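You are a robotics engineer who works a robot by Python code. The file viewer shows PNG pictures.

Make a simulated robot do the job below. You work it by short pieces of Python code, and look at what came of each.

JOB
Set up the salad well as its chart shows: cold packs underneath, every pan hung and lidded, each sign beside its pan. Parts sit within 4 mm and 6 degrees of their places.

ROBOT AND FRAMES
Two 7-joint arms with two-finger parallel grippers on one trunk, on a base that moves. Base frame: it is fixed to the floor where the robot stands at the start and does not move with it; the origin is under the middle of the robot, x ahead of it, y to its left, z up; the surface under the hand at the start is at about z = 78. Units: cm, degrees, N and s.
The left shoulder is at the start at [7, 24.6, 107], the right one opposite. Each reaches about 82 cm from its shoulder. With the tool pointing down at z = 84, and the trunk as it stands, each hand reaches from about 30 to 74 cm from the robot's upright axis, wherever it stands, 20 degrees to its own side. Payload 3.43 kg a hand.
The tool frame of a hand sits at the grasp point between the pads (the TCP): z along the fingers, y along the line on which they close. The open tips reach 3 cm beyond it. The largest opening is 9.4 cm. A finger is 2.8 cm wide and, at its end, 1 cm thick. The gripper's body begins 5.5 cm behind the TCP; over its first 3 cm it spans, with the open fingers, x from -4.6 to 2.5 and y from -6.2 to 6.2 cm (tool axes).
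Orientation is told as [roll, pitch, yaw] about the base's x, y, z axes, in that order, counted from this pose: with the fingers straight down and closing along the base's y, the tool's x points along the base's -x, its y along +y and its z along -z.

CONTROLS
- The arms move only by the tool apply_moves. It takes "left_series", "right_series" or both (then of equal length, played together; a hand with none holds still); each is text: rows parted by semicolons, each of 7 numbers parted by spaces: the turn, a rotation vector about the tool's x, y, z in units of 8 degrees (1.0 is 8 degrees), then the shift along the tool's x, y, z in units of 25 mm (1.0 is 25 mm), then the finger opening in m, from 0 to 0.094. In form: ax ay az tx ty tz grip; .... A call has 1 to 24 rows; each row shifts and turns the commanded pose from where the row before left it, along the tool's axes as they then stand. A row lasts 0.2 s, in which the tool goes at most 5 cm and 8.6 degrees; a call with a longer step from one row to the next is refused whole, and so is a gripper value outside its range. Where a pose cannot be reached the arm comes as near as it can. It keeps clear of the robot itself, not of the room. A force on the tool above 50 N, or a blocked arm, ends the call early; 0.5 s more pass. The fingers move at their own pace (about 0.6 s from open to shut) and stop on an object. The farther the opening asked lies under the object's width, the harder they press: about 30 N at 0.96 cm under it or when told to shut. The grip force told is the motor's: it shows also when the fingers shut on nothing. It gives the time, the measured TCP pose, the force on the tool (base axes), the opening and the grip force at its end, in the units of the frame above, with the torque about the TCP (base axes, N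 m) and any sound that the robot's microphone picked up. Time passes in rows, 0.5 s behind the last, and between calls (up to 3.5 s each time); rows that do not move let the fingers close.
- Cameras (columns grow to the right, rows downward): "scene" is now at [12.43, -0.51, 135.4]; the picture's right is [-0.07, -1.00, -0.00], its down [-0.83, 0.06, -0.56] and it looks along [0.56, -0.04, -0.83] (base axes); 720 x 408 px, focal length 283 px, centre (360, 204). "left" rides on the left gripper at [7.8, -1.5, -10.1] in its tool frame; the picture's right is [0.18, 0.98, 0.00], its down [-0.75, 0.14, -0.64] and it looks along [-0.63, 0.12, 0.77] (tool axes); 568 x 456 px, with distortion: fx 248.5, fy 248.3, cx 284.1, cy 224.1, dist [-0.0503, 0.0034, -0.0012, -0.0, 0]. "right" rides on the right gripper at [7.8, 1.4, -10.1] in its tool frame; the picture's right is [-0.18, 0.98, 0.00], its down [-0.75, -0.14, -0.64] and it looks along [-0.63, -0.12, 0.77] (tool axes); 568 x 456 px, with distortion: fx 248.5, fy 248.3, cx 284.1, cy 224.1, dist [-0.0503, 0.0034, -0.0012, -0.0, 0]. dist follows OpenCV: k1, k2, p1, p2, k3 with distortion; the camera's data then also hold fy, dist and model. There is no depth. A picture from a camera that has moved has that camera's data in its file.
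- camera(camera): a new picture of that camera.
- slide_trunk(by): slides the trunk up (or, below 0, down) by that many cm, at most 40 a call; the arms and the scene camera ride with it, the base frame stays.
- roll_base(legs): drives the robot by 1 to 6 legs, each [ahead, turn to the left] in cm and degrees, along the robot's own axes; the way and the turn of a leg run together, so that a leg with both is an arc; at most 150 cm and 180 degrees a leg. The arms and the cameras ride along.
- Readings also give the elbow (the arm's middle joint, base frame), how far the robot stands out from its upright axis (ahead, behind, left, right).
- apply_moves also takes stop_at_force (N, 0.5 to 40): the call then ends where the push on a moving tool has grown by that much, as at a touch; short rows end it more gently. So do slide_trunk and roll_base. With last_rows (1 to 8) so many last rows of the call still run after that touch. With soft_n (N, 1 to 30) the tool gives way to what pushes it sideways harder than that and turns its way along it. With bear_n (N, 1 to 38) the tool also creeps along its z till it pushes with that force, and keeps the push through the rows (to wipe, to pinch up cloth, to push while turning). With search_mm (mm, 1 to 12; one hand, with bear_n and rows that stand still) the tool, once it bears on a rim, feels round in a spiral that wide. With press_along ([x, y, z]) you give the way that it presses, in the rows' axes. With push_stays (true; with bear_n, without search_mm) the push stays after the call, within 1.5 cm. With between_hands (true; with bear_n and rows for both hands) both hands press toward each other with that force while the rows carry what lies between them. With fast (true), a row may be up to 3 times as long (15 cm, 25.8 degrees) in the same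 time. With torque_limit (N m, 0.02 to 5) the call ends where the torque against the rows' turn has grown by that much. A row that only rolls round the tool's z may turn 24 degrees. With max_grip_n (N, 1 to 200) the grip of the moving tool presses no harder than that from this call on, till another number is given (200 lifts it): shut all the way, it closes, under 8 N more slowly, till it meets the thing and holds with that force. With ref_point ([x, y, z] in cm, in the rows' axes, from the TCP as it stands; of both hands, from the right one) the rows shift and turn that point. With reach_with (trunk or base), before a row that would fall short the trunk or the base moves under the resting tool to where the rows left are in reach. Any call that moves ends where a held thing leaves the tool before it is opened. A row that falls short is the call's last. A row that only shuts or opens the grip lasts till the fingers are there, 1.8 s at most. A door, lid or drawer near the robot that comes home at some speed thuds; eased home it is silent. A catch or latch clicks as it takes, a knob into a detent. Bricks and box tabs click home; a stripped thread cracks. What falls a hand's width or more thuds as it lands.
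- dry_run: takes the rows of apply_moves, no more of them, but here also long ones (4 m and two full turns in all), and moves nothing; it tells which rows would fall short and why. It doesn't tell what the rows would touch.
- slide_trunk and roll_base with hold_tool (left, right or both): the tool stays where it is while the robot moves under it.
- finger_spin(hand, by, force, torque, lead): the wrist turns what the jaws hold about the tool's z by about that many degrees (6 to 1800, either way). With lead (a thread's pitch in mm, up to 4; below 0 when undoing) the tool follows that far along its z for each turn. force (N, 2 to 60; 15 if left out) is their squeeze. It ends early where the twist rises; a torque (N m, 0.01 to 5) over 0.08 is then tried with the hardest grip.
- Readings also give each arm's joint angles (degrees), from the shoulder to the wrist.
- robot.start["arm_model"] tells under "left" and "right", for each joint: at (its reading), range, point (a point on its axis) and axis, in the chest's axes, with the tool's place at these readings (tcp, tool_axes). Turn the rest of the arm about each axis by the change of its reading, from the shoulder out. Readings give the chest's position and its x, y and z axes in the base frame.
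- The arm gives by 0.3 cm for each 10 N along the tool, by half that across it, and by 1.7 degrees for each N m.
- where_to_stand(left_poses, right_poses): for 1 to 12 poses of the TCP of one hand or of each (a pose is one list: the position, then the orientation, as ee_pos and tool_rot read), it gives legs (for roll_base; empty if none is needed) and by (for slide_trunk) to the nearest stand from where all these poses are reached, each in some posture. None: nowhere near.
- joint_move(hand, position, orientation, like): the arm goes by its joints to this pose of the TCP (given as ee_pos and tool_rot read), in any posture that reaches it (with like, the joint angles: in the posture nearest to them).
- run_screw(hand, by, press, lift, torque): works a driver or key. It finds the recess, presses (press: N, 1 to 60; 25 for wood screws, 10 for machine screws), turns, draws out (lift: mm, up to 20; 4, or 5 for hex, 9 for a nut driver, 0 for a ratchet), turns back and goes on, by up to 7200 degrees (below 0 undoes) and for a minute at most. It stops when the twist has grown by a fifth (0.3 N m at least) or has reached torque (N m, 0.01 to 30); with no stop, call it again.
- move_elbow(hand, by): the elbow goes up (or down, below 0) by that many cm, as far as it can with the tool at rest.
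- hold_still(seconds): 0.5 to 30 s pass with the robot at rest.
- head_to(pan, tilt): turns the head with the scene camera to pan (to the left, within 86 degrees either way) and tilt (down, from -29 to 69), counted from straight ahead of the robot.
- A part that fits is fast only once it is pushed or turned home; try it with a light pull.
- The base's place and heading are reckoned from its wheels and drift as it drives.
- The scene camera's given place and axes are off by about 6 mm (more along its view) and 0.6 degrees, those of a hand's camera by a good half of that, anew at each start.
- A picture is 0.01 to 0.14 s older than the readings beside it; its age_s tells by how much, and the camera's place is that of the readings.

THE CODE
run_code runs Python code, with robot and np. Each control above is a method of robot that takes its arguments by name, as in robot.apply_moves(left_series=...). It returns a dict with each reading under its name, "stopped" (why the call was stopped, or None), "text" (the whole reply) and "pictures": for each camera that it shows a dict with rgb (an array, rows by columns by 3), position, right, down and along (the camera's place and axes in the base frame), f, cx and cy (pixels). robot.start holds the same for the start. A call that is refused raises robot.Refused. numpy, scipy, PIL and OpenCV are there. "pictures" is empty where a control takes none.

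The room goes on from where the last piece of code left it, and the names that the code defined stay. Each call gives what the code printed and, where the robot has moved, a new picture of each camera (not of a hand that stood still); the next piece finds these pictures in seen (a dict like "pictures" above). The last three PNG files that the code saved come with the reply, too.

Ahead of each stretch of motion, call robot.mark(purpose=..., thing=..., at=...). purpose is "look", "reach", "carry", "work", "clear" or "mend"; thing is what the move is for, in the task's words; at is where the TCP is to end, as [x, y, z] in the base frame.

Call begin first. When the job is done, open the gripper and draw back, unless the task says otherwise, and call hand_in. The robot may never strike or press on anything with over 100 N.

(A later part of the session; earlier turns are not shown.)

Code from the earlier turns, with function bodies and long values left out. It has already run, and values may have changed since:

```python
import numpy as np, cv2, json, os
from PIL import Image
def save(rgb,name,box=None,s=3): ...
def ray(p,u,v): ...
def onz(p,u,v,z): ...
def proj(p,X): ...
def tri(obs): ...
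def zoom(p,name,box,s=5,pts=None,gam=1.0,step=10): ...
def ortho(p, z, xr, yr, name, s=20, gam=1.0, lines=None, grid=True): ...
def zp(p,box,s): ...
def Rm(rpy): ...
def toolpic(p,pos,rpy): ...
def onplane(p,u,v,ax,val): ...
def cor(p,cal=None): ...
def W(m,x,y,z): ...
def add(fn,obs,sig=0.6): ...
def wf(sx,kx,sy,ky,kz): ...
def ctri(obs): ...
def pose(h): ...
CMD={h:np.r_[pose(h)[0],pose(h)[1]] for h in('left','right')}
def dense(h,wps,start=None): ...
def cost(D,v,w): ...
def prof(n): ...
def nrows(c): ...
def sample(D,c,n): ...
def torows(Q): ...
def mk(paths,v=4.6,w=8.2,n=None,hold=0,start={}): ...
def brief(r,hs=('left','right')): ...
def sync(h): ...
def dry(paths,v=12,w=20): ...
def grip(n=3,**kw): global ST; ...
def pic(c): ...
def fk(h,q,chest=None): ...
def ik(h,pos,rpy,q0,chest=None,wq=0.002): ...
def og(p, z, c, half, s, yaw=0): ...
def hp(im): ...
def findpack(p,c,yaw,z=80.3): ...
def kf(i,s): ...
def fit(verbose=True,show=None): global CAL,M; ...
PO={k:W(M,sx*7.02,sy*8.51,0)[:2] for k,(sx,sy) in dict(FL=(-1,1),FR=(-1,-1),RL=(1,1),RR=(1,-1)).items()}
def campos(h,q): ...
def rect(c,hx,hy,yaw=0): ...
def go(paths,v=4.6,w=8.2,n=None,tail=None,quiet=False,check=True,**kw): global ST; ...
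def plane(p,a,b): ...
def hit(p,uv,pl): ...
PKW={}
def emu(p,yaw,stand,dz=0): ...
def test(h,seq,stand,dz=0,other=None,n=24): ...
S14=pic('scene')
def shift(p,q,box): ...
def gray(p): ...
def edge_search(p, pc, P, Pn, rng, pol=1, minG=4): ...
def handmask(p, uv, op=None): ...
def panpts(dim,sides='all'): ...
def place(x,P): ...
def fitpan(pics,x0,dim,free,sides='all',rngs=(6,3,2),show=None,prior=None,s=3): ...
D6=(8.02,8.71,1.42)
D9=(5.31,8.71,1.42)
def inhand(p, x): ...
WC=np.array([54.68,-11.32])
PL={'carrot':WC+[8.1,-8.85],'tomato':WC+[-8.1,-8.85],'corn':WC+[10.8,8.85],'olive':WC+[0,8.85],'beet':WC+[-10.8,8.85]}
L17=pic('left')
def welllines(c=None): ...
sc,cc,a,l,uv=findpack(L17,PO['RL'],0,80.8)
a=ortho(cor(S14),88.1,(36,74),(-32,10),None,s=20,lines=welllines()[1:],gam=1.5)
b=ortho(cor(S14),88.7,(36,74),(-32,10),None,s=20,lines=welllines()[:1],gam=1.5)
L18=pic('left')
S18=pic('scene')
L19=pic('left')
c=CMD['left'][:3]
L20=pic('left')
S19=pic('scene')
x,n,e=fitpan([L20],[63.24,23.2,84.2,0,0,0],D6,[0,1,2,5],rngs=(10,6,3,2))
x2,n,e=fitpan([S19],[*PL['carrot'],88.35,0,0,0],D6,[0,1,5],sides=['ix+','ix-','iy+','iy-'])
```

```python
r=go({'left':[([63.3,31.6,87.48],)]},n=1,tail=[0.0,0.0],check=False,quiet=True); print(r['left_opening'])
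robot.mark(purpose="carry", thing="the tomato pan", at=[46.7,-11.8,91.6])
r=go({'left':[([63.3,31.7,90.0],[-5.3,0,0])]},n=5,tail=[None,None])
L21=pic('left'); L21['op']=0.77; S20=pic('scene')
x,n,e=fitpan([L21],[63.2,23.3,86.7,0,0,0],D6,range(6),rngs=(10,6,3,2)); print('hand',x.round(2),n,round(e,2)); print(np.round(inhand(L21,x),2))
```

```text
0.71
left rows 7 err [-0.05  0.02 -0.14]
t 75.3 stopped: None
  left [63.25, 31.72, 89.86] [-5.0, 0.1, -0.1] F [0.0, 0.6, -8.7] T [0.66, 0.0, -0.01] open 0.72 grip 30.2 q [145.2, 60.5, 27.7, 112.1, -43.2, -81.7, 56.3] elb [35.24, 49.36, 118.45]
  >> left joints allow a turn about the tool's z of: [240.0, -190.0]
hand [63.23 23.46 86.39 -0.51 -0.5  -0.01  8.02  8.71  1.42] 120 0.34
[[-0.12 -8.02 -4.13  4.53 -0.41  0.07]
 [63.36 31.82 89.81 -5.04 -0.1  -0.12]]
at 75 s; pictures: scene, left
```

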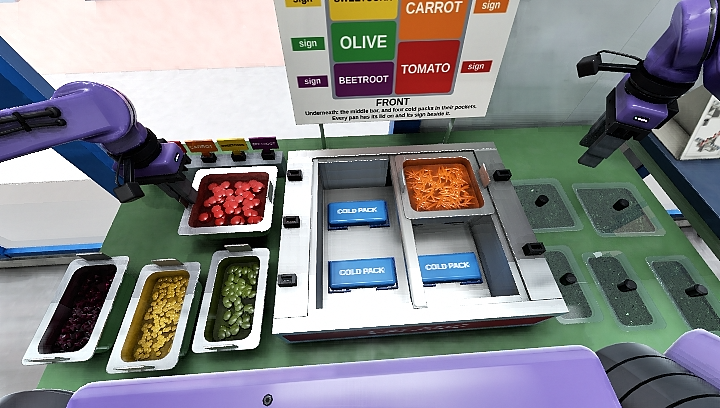

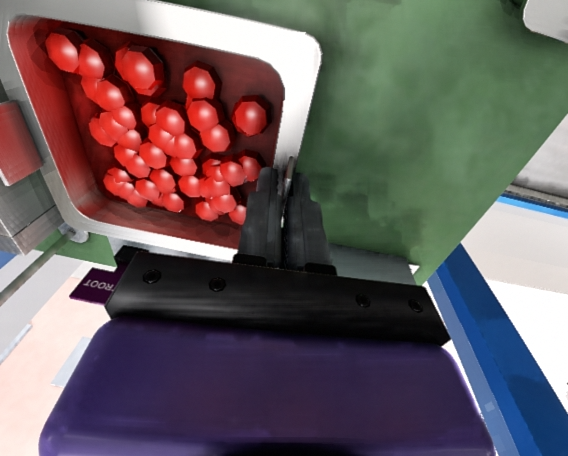

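```python
t=PL['tomato']+[0.1,8.36]
paths={'left':[([63.3,31.7,102],[-5.3,0,0],None,2.2),([*t,102],None,None,2.5),([*t,98.9],)]}
Q=mk(paths,3.6); print(len(Q['left'])-1,Q['left'][:,0:3].round(1).tolist())
r=go(paths,3.6)
L22=pic('left'); L22['op']=0.77; S21=pic('scene')
x,n,e=fitpan([L22],[*PL['tomato'],95.6,0,0,0],D6,range(6),rngs=(10,6,3,2)); print('hand',x.round(2),n,round(e,2)); print(np.round(inhand(L22,x),2))
x2,n,e=fitpan([S21],x[:6],D6,[0,1,2,3,5]); print('scene',x2.round(2),n,round(e,2),PL['tomato'])
a=ortho(cor(L22),88.1,(36,60),(-15,10),None,s=33,lines=welllines()[1:]+[rect(PL['carrot'],8.02,8.71)],gam=2); b=ortho(cor(L22),88.7,(36,60),(-15,10),None,s=33,lines=welllines()[:1],gam=2)
Image.fromarray(np.hstack([a,b])).save('a.png')
for k in('FL','RL'):
    try:
        sc,cc,a,l,uv=findpack(L22,PO[k],0,80.8); print(k,round(sc,2),cc.round(2),round(a,2),round(l,2),PKW[k])
    except Exception as ex: print(k,'no')
```

```text
19 [[63.3, 31.7, 90.0], [63.3, 31.7, 91.6], [63.3, 31.7, 94.5], [63.3, 31.7, 98.0], [63.1, 31.3, 101.4], [62.0, 28.2, 102.0], [60.7, 24.9, 102.0], [59.5, 21.7, 102.0], [58.2, 18.4, 102.0], [57.0, 15.2, 102.0], [55.8, 11.9, 102.0], [54.5, 8.7, 102.0], [53.3, 5.5, 102.0], [52.0, 2.2, 102.0], [50.8, -1.0, 102.0], [49.6, -4.3, 102.0], [48.3, -7.5, 102.0], [47.1, -10.8, 101.8], [46.7, -11.8, 99.9], [46.7, -11.8, 98.9]]
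left rows 19 err [ 0.05 -0.09 -0.16]
t 80.0 stopped: None
  left [46.73, -11.9, 98.74] [-5.1, -0.3, 0.1] F [-0.3, 0.3, -7.5] T [0.67, 0.02, 0.0] open 0.72 grip 30.2 q [151.5, -5.3, 66.0, 105.5, -8.8, -65.1, 95.3] elb [38.54, 19.62, 131.58]
  >> left joints allow a turn about the tool's z of: [350.0, -100.0]
hand [ 46.52 -20.21  95.3   -0.39  -0.04  -0.08   8.02   8.71   1.42] 106 0.18
[[ -0.13  -8.02  -4.11   4.82   0.08  -0.05]
 [ 46.65 -11.85  98.66  -5.21  -0.11  -0.02]]
scene [ 46.52 -20.37  95.09  -1.52  -0.04  -0.03   8.02   8.71   1.42] 131 0.16 [ 46.58 -20.17]
FL 0.98 [47.81 -2.59 80.8 ] -0.02 7.0 [47.83426234 -2.73204159]
RL 0.71 [61.85 -2.59 80.8 ] -0.27 7.0 [61.83834342 -2.67856463]
at 80 s; pictures: scene, left, a.png
```

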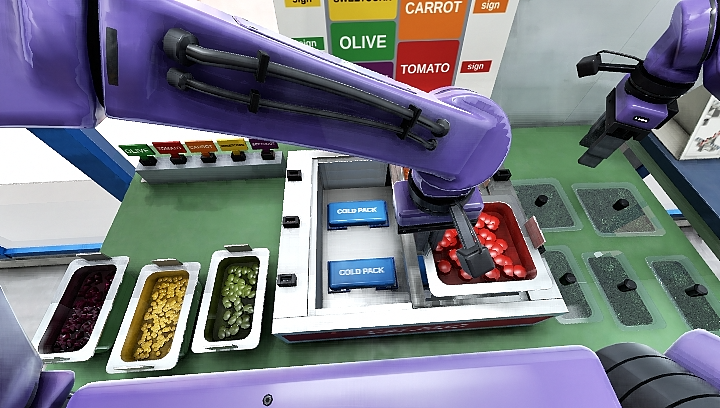

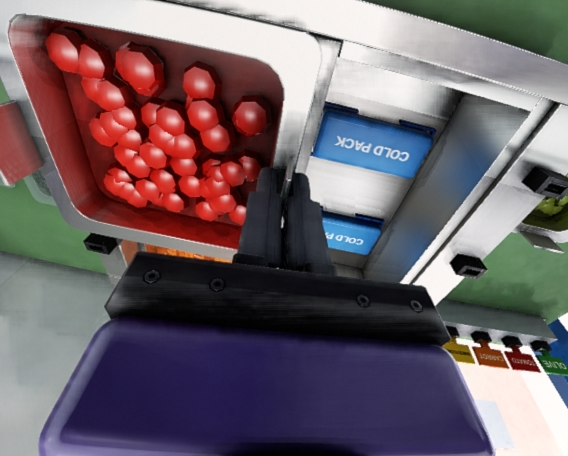

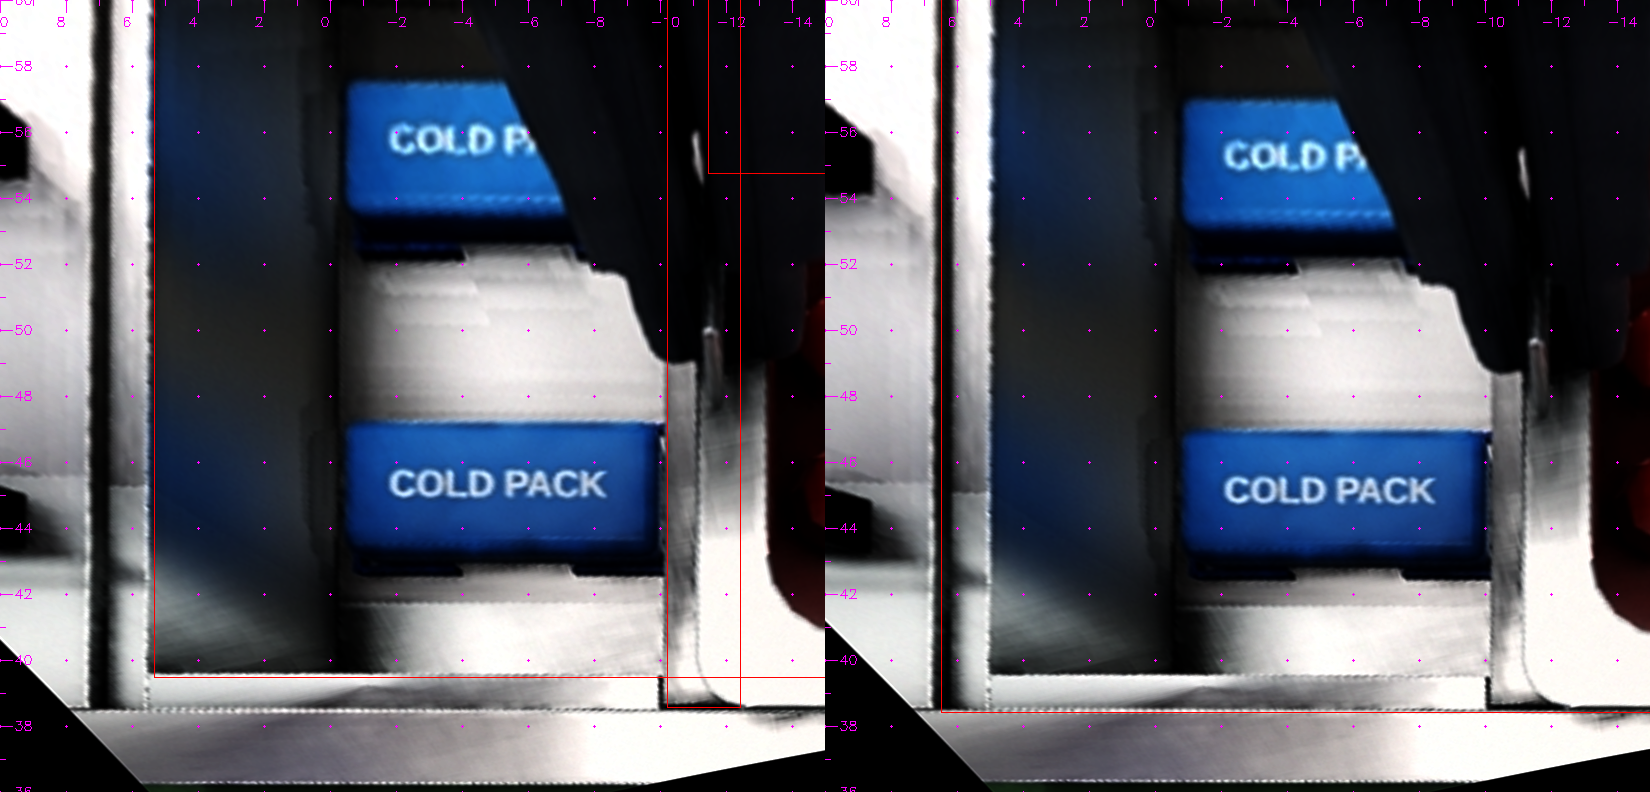

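```python
c=CMD['left'][:3]+[0.16,0.17,0]
r=go({'left':[([c[0],c[1],97.8],None,None,0.5),([c[0],c[1],91.2],)]},n=17,stop_at_force=4)
L23=pic('left'); L23['op']=0.77; S22=pic('scene')
x,n,e=fitpan([L23],[*PL['tomato'],pose('left')[0][2]-3.3,0,0,0],D6,range(6),sides=['ix+','ix-','iy+','iy-'],rngs=(10,6,3,2)); print('hand',x.round(2),n,round(e,2)); print(np.round(inhand(L23,x),2))
ortho(cor(L23),88.4,(36,58),(-31,-7),'a.png',s=55,gam=1.5)
zoom(S22,'b.png',(390,190,560,330),8,gam=1.5)
```

```text
left rows 17 err [0.06 0.04 0.93]
t 83.7 stopped: stopped in row 16 (left hand): the force on the tool changed by as much as was asked; the commanded pose now lies on the row's line, as far along as the tool got
  left [46.9, -11.6, 92.13] [-5.1, -0.4, 0.1] F [0.3, 0.1, -7.5] T [0.66, -0.1, -0.01] open 0.71 grip 29.9 q [148.1, -10.3, 61.4, 108.7, -15.7, -53.2, 93.2] elb [40.29, 16.78, 130.28]
  >> left joints allow a turn about the tool's z of: [340.0, -50.0]
  >> stopped in row 16 (left hand): the force on the tool changed by as much as was asked; the commanded pose now lies on the row's line, as far along as the tool got
hand [ 46.78 -19.98  88.78  -0.06  -0.2   -0.2    8.02   8.71   1.42] 80 0.16
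[[ -0.14  -8.02  -4.07   5.03   0.21  -0.15]
 [ 46.9  -11.63  92.13  -5.09  -0.39  -0.03]]
at 84 s; pictures: scene, left, a.png, b.png
```

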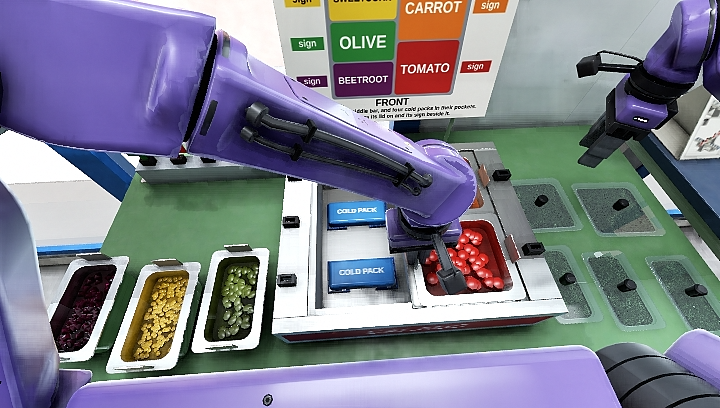

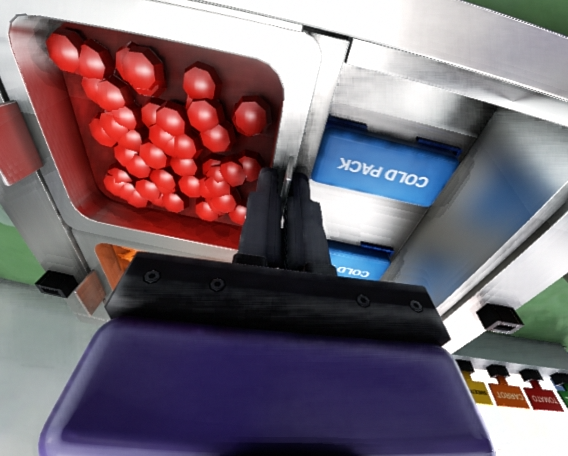

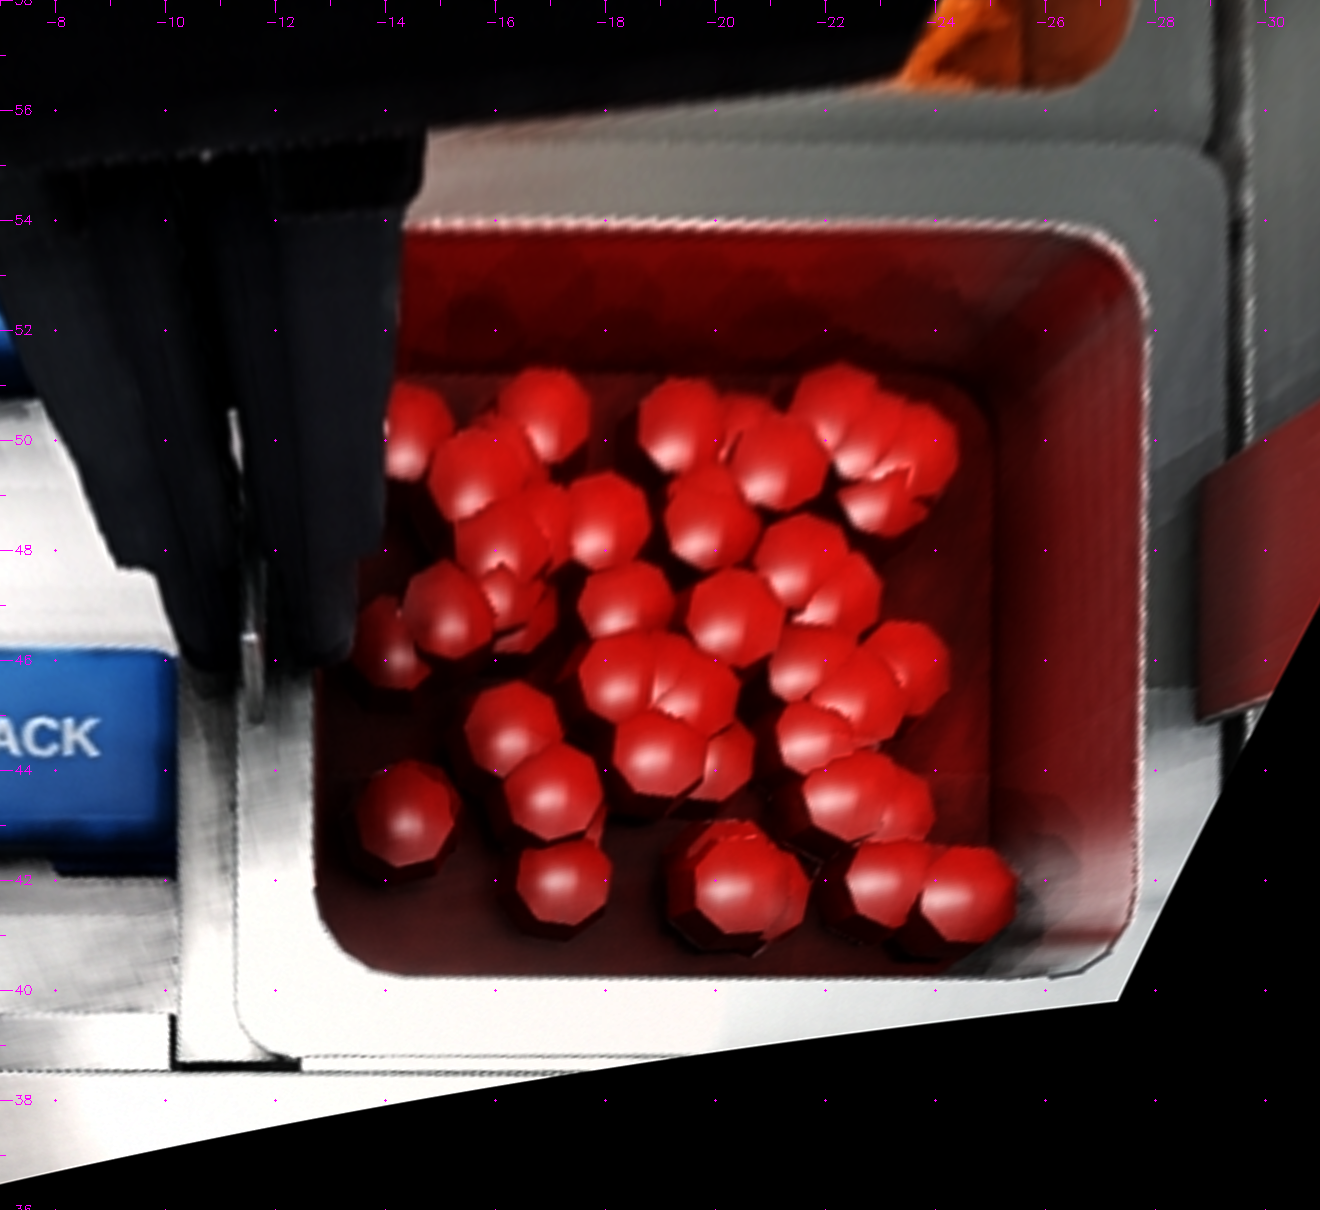

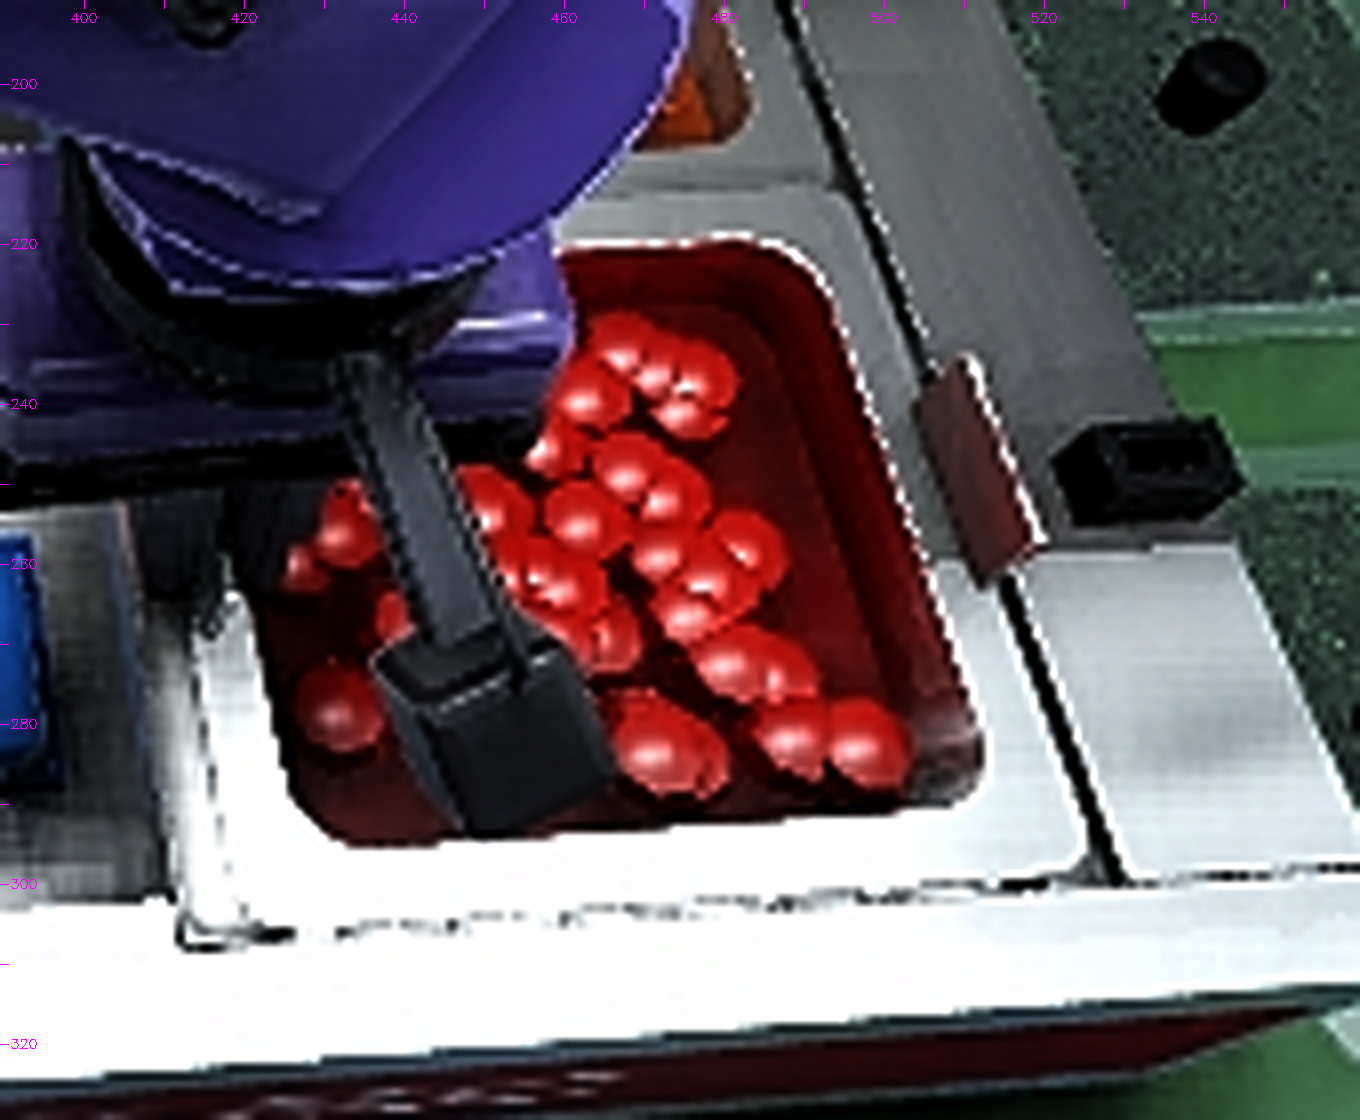

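```python
c=CMD['left'][:3]+[-0.18,-0.05,0]; e=CMD['left'][3:]+[-0.1,0.15,0.1]
r=go({'left':[([c[0],c[1],c[2]],e,None,0.02),([c[0],c[1],c[2]-0.85],)]},n=6,stop_at_force=5,check=False)
L24=pic('left'); L24['op']=0.77; S23=pic('scene')
x,n,e=fitpan([L24],[*PL['tomato'],pose('left')[0][2]-3.3,0,0,0],D6,range(6),sides=['ix+','ix-','iy+','iy-'],rngs=(10,6,3,2)); print('hand',x.round(2),n,round(e,2)); print(np.round(inhand(L24,x),2))
ortho(cor(L24),88.4,(36,58),(-31,-7),'a.png',s=55,gam=1.5)
zoom(S23,'b.png',(390,190,560,330),8,gam=1.5)
```

```text
left rows 6 err [-0.05  0.06  0.46]
t 85.2 stopped: stopped in row 5 (left hand): the force on the tool changed by as much as was asked; the commanded pose now lies on the row's line, as far along as the tool got
  left [46.67, -11.59, 91.74] [-5.3, 0.3, 0.2] F [-1.5, 0.5, -5.3] T [0.67, -0.09, 0.06] open 0.71 grip 30.0 q [147.5, -10.4, 61.4, 108.5, -15.3, -53.1, 92.9] elb [40.38, 17.13, 129.79]
  >> left joints allow a turn about the tool's z of: [340.0, -40.0]
  >> stopped in row 5 (left hand): the force on the tool changed by as much as was asked; the commanded pose now lies on the row's line, as far along as the tool got
hand [ 46.66 -19.93  88.48  -0.23   0.49  -0.18   8.02   8.71   1.42] 80 0.18
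[[ -0.14  -8.02  -4.08   4.97   0.18  -0.15]
 [ 46.83 -11.58  91.82  -5.2    0.32  -0.01]]
at 85 s; pictures: scene, a.png, b.png
```

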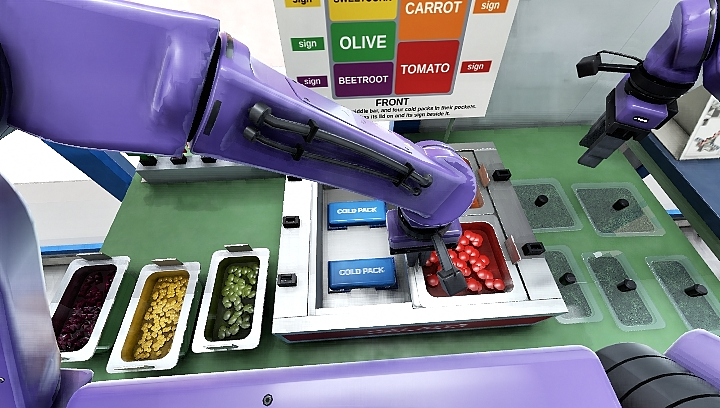

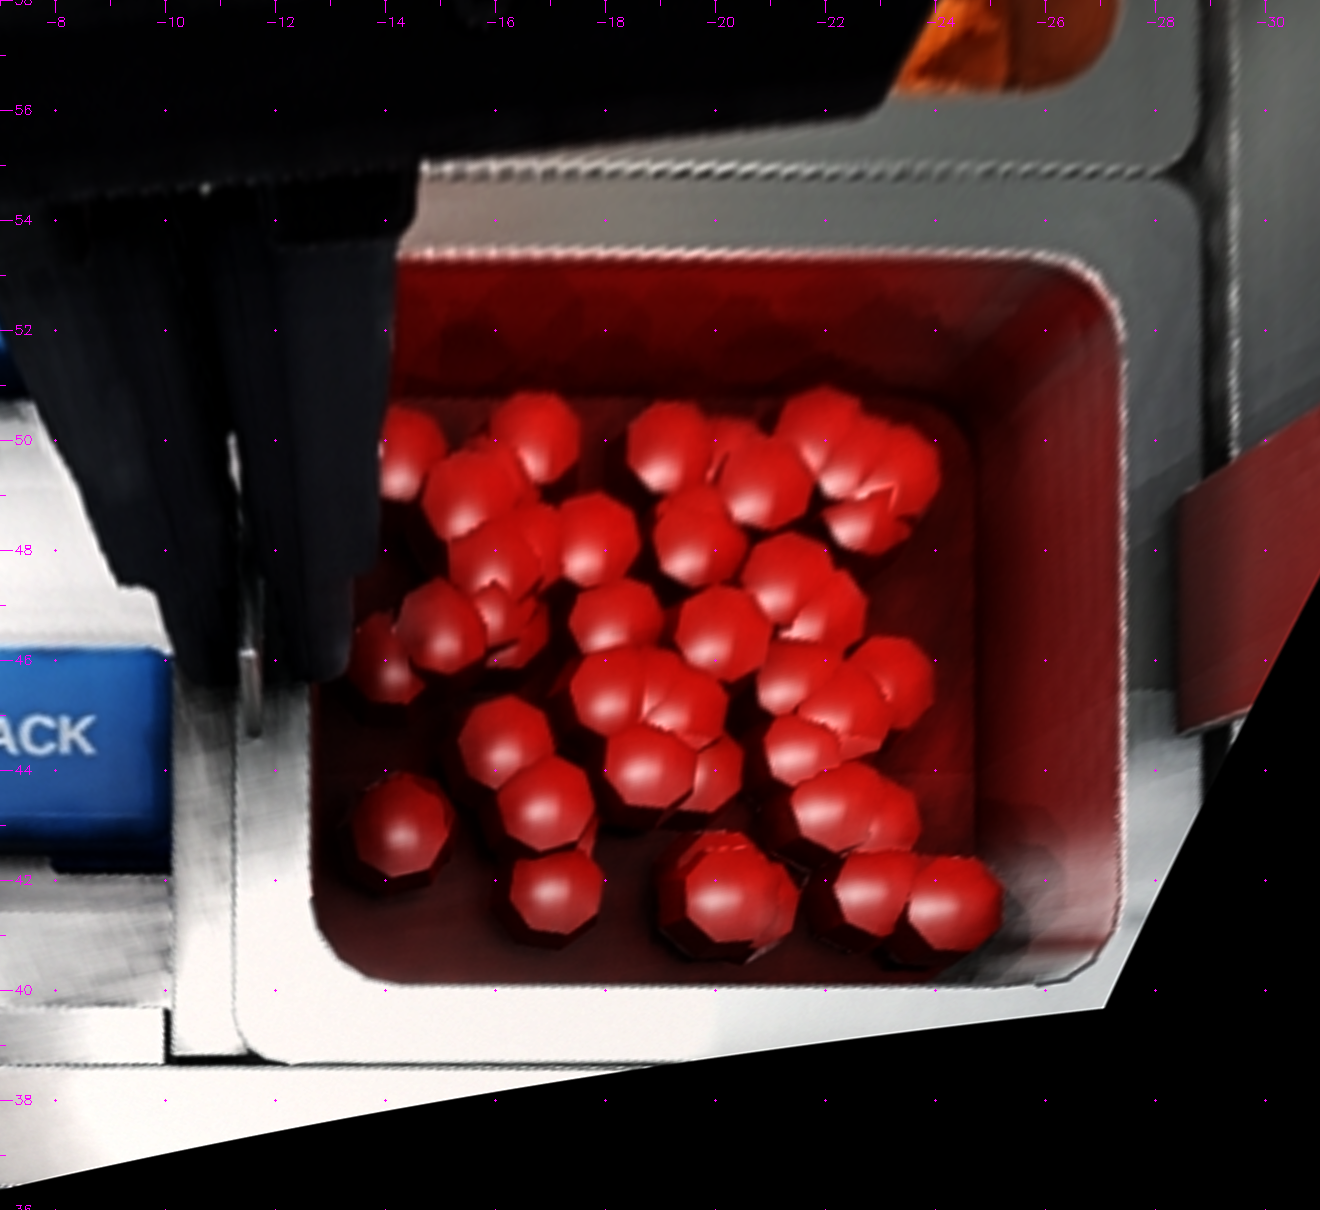

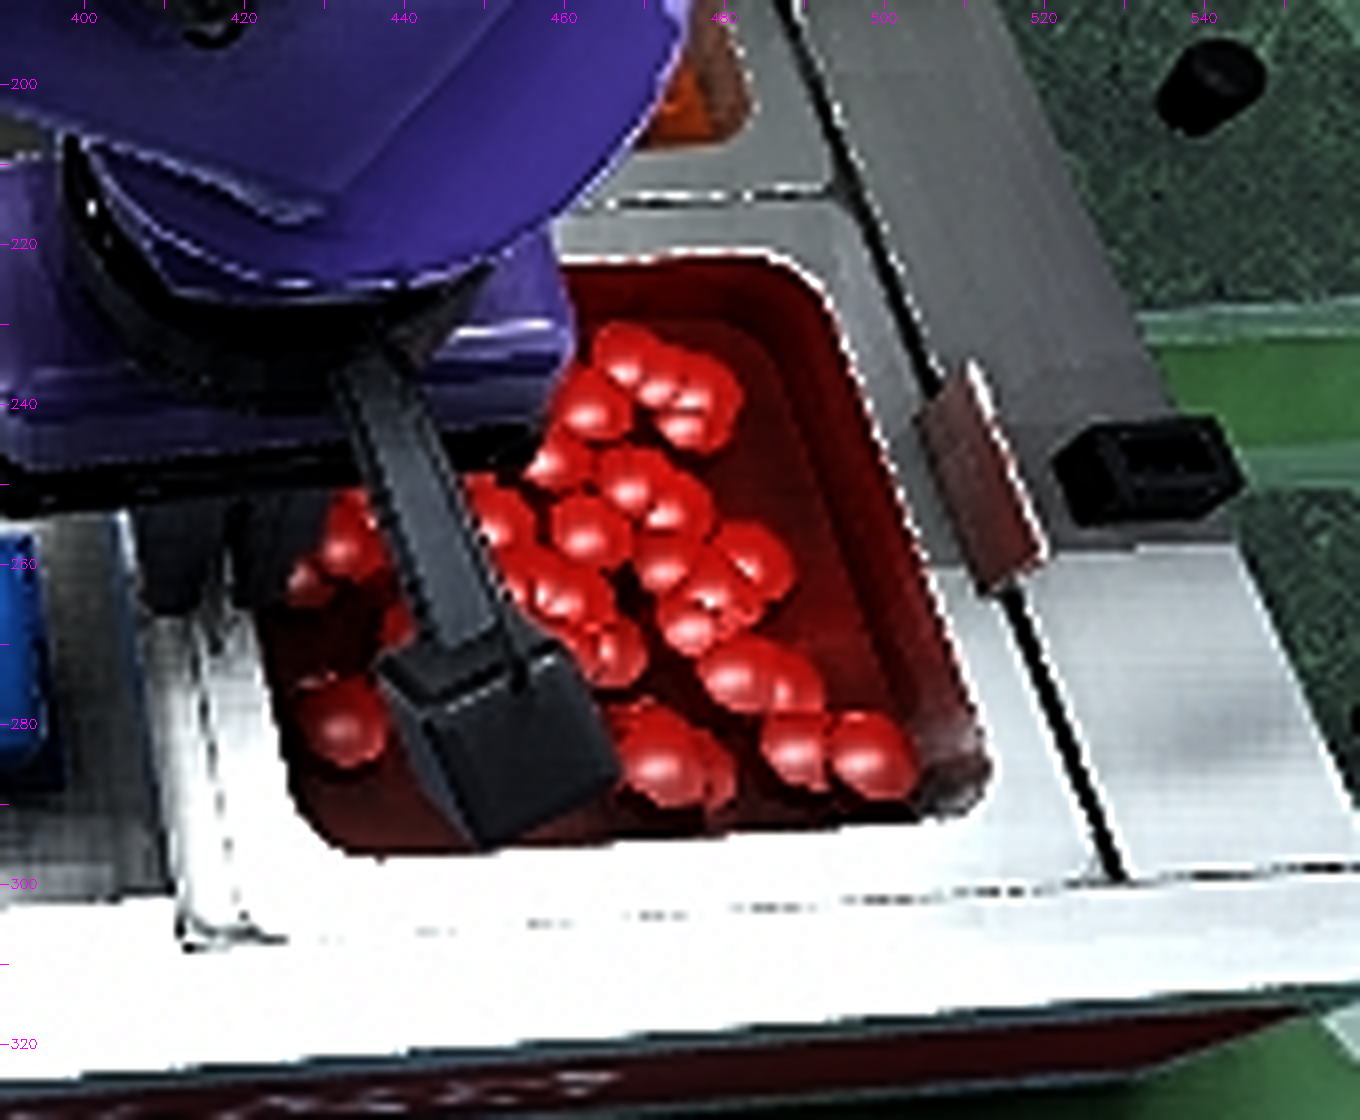

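```python
c=CMD['left'][:3]
robot.mark(purpose="clear", thing="the tomato pan", at=[46.7,-11.6,96.5])
r=go({'left':[([c[0],c[1],c[2]-0.08],)]},n=1,tail=[0.02,0.02],check=False)
L25=pic('left'); L25['op']=2.0
x,n,e=fitpan([L25],[*PL['tomato'],88.4,0,0,0],D6,range(6),sides=['ix+','ix-','iy+','iy-'],rngs=(10,6,3,2)); print('hand',x.round(2),n,round(e,2))
assert abs(x[2]-88.45)<0.3
robot.mark(purpose="reach", thing="the sweetcorn pan", at=[50.2,32.7,87.5])
c=CMD['left'][:3]
r=go({'left':[([c[0],c[1]+0.2,96.5],None,None,2),([50.2,32.72,96],[0,0,-90],0.02,3),([50.2,32.72,87.5],)]})
L26=pic('left'); L26['op']=2.0; S24=pic('scene')
x,n,e=fitpan([L26],[41.8,32.7,84.2,0,0,-90],D9,[0,1,2,5],rngs=(10,6,3,2),show='a.png'); print('corn',x.round(2),n,round(e,2)); print(np.round(inhand(L26,x),2))
for k in('carrot','tomato'):
    x2,n,e=fitpan([S24],[*PL[k],88.45,0,0,0],D6,[0,1,5],sides=['ix+','ix-','iy+','iy-']); print(k,'scene',x2.round(2),n,round(e,2),PL[k])
zoom(S24,'b.png',(380,135,570,325),7,gam=1.5)
```

```text
left rows 3 err [ 0.16 -0.19  0.08]
t 86.7 stopped: None
  left [46.83, -11.78, 91.74] [-5.1, 0.0, 0.1] F [0.8, -0.8, 0.3] T [-0.01, 0.02, 0.0] open 2.04 grip 0.0 q [147.8, -10.8, 61.3, 108.6, -15.5, -52.6, 93.0] elb [40.51, 16.75, 130.19]
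  >> left joints allow a turn about the tool's z of: [340.0, -40.0]
hand [ 46.58 -20.    88.43   0.03   0.46  -0.18   8.02   8.71   1.42] 75 0.2
left rows 16 err [ 0.08 -0.12  0.06]
t 90.4 stopped: None
  left [50.28, 32.6, 87.56] [0.2, 0.0, -90.0] F [1.1, 1.7, 2.4] T [0.05, 0.03, -0.01] open 2.04 grip 0.1 q [143.5, 100.2, 36.9, 140.1, -55.6, -118.3, -6.5] elb [23.98, 53.32, 102.97]
  >> left joints allow a turn about the tool's z of: [180.0, -180.0]
corn [ 41.78  32.69  83.96   0.     0.   -89.89   5.31   8.71   1.42] 96 0.46
[[ -0.01  -8.54  -3.47  -0.28   0.     0.21]
 [ 50.3   32.66  87.47   0.28  -0.   -90.1 ]]
carrot scene [ 62.68 -19.97  88.45   0.     0.     0.1    8.02   8.71   1.42] 96 0.18 [ 62.78 -20.17]
tomato scene [ 46.48 -20.05  88.45   0.     0.     0.09   8.02   8.71   1.42] 96 0.18 [ 46.58 -20.17]
at 90 s; pictures: scene, left, a.png, b.png
```

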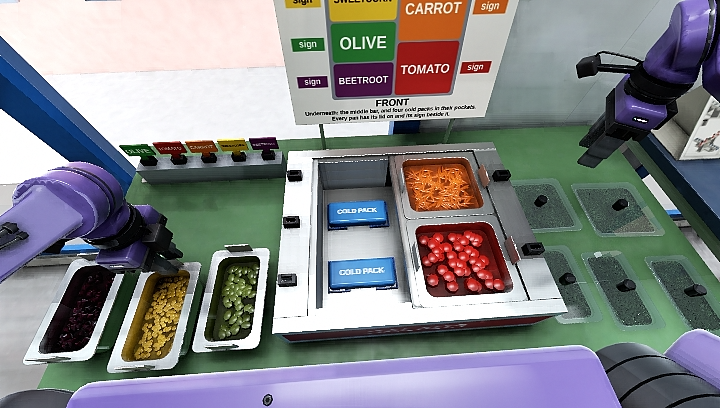

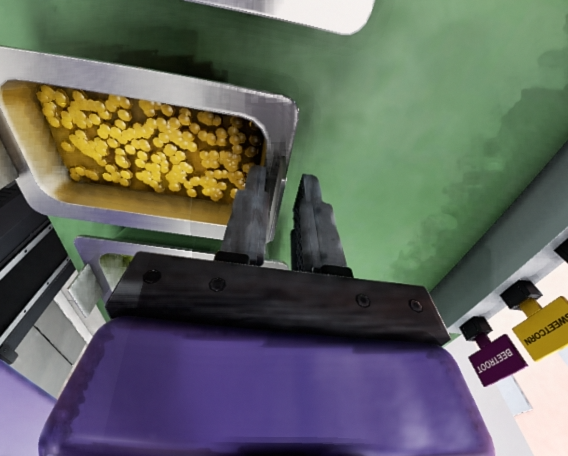

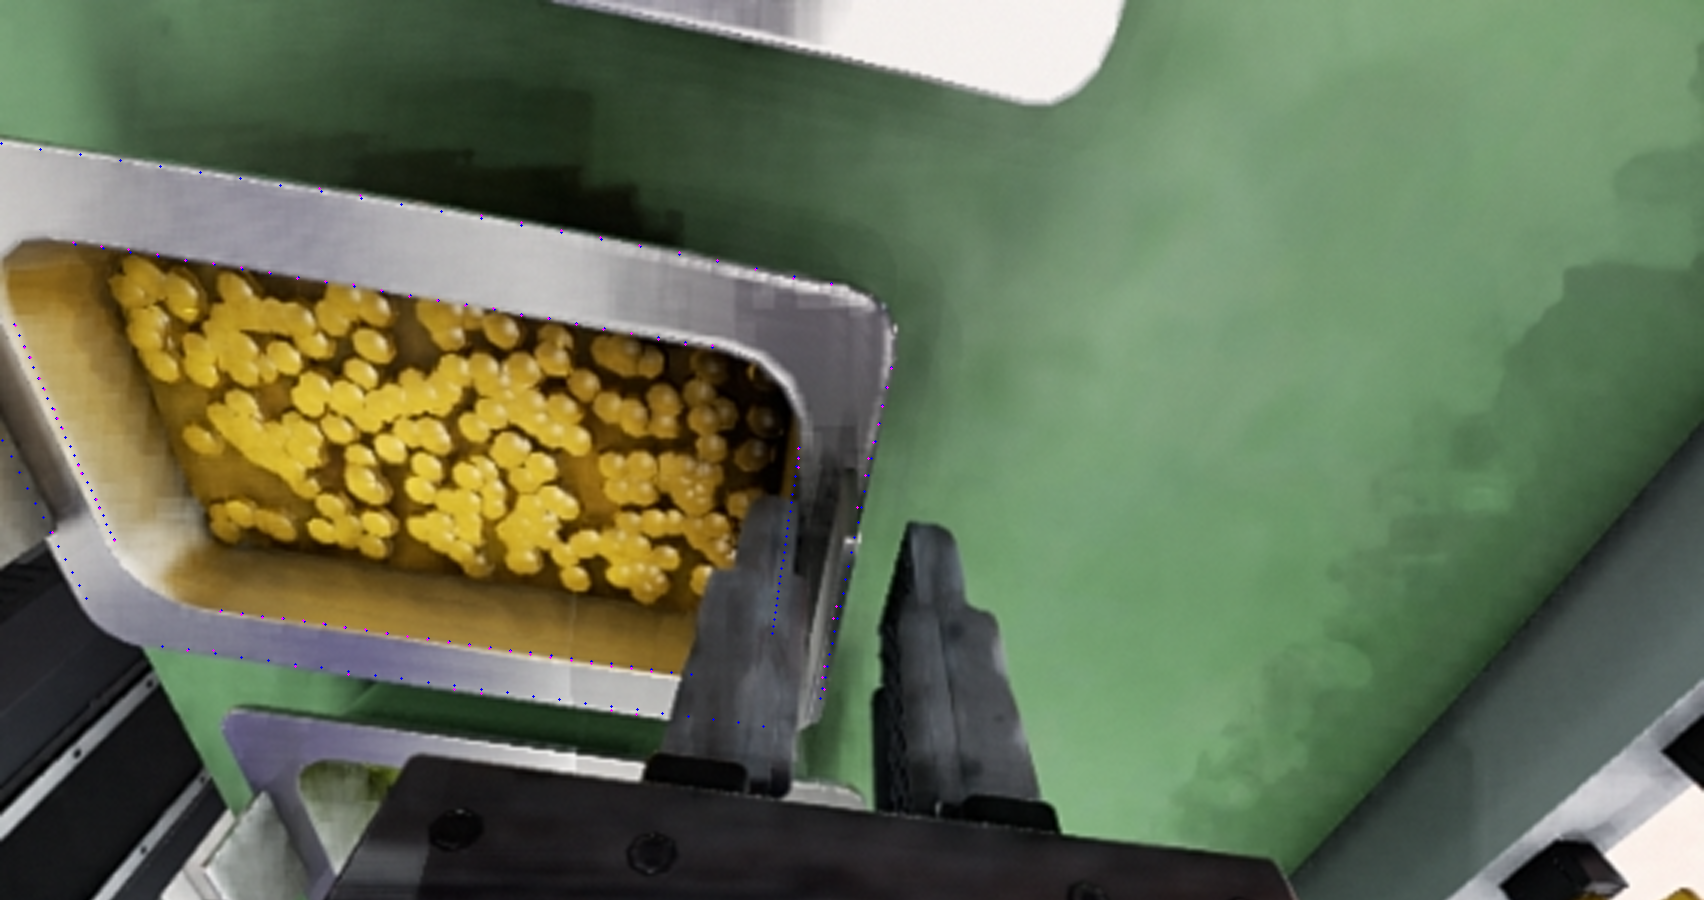

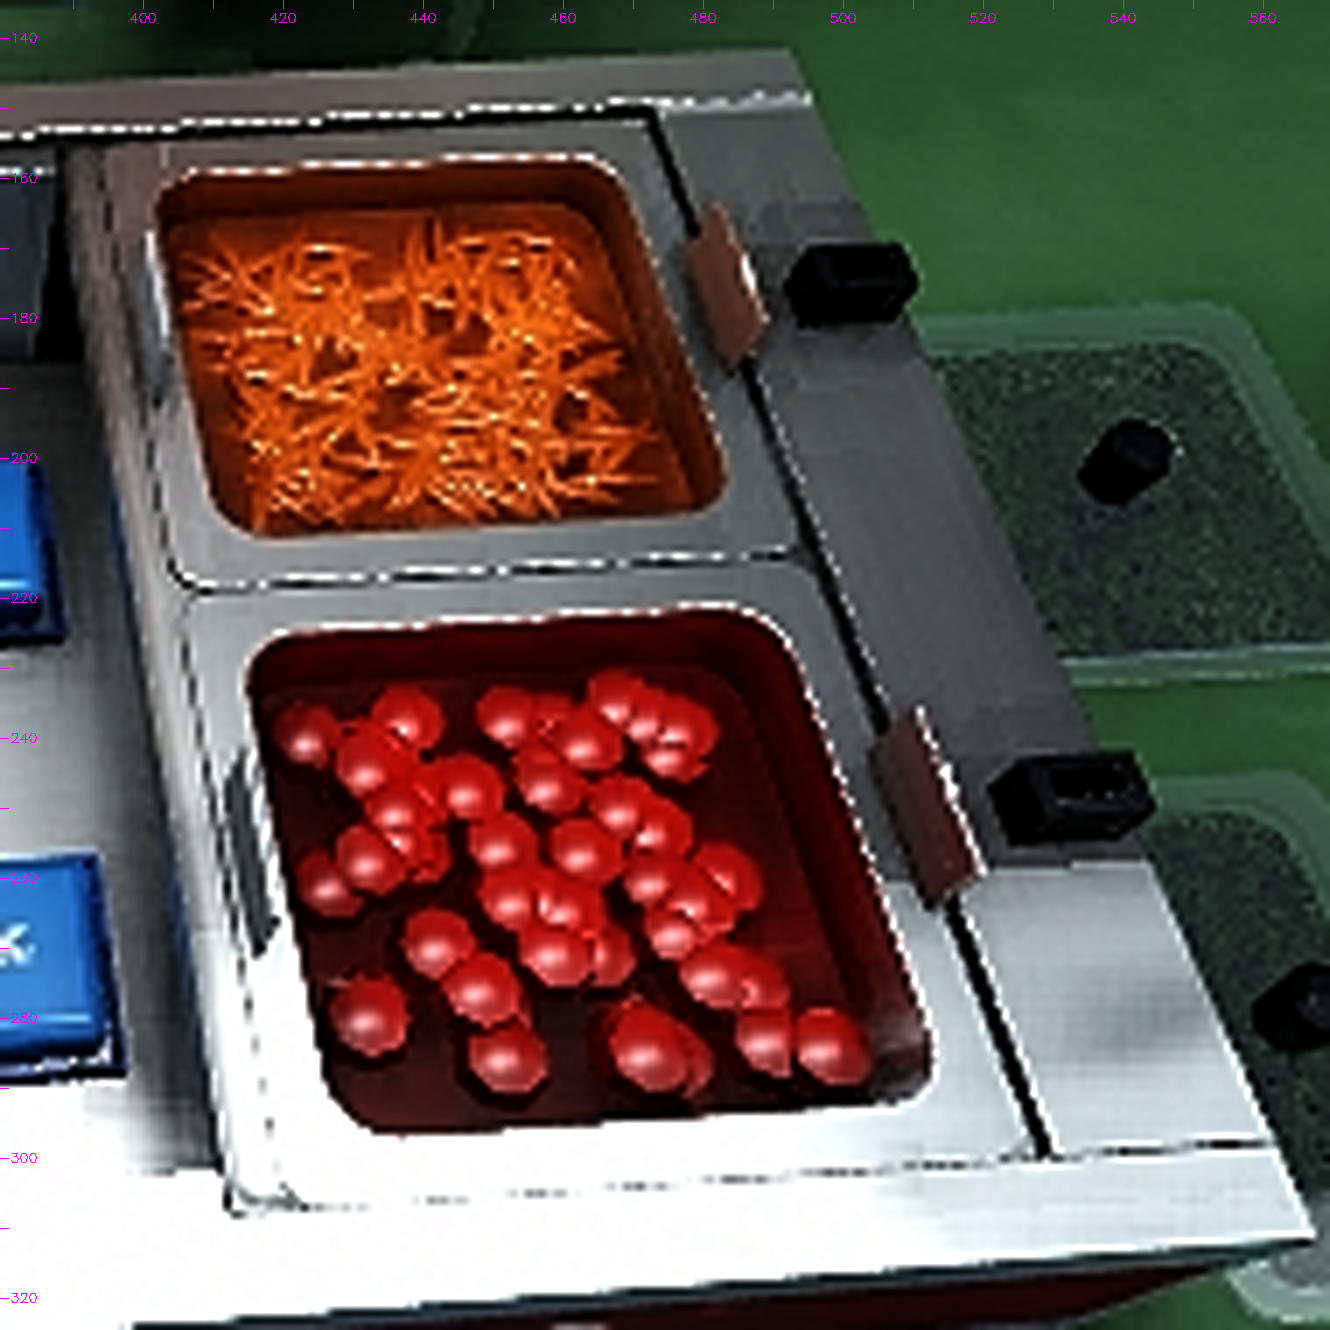

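```python
x,n,e=fitpan([L26],[41.8,32.7,84.1,0,0,-90],D9,[0,1,5,6,8],rngs=(6,3,2)); print('corn',x.round(2),n,round(e,2))
r=go({'left':[([50.12,32.72,87.53],)]},n=1,tail=[0.0,0.0],check=False,quiet=True); print(r['left_opening'])
robot.mark(purpose="carry", thing="the sweetcorn pan", at=[65.5,5.9,91.7])
r=go({'left':[([50.15,32.72,90.0],[-3.5,0,-90])]},n=4,tail=[None,None])
L27=pic('left'); L27['op']=0.77; S25=pic('scene')
x,n,e=fitpan([L27],[41.8,32.7,86.6,0,0,-90],D9,range(6),rngs=(10,6,3,2),show='a.png'); print('hand',x.round(2),n,round(e,2)); print(np.round(inhand(L27,x),2))
x2,n,e=fitpan([S25],x[:6],D9,[0,1,2,3,5]); print('scene',x2.round(2),n,round(e,2))
```

```text
corn [ 41.72  32.75  84.1    0.     0.   -90.27   5.34   8.71   1.46] 102 0.29
0.69
left rows 6 err [ 0.02 -0.07  0.03]
t 93.2 stopped: None
  left [50.17, 32.65, 90.03] [-3.1, 0.1, -89.8] F [0.0, -0.2, -5.1] T [-0.01, -0.35, 0.02] open 0.69 grip 29.7 q [144.3, 95.8, 40.5, 137.9, -45.2, -122.7, -2.9] elb [25.34, 53.62, 105.04]
  >> left joints allow a turn about the tool's z of: [170.0, -170.0]
hand [ 41.85  32.83  86.82  -2.87   0.92 -91.46   5.31   8.71   1.42] 86 0.27
[[ -0.21  -8.15  -3.72   0.27   0.81  -1.36]
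 [ 50.19  32.6   90.08  -3.13   0.19 -90.05]]
scene [ 41.85  33.15  86.02  -1.71   0.92 -87.91   5.31   8.71   1.42] 166 0.25
at 93 s; pictures: scene, left, a.png
```

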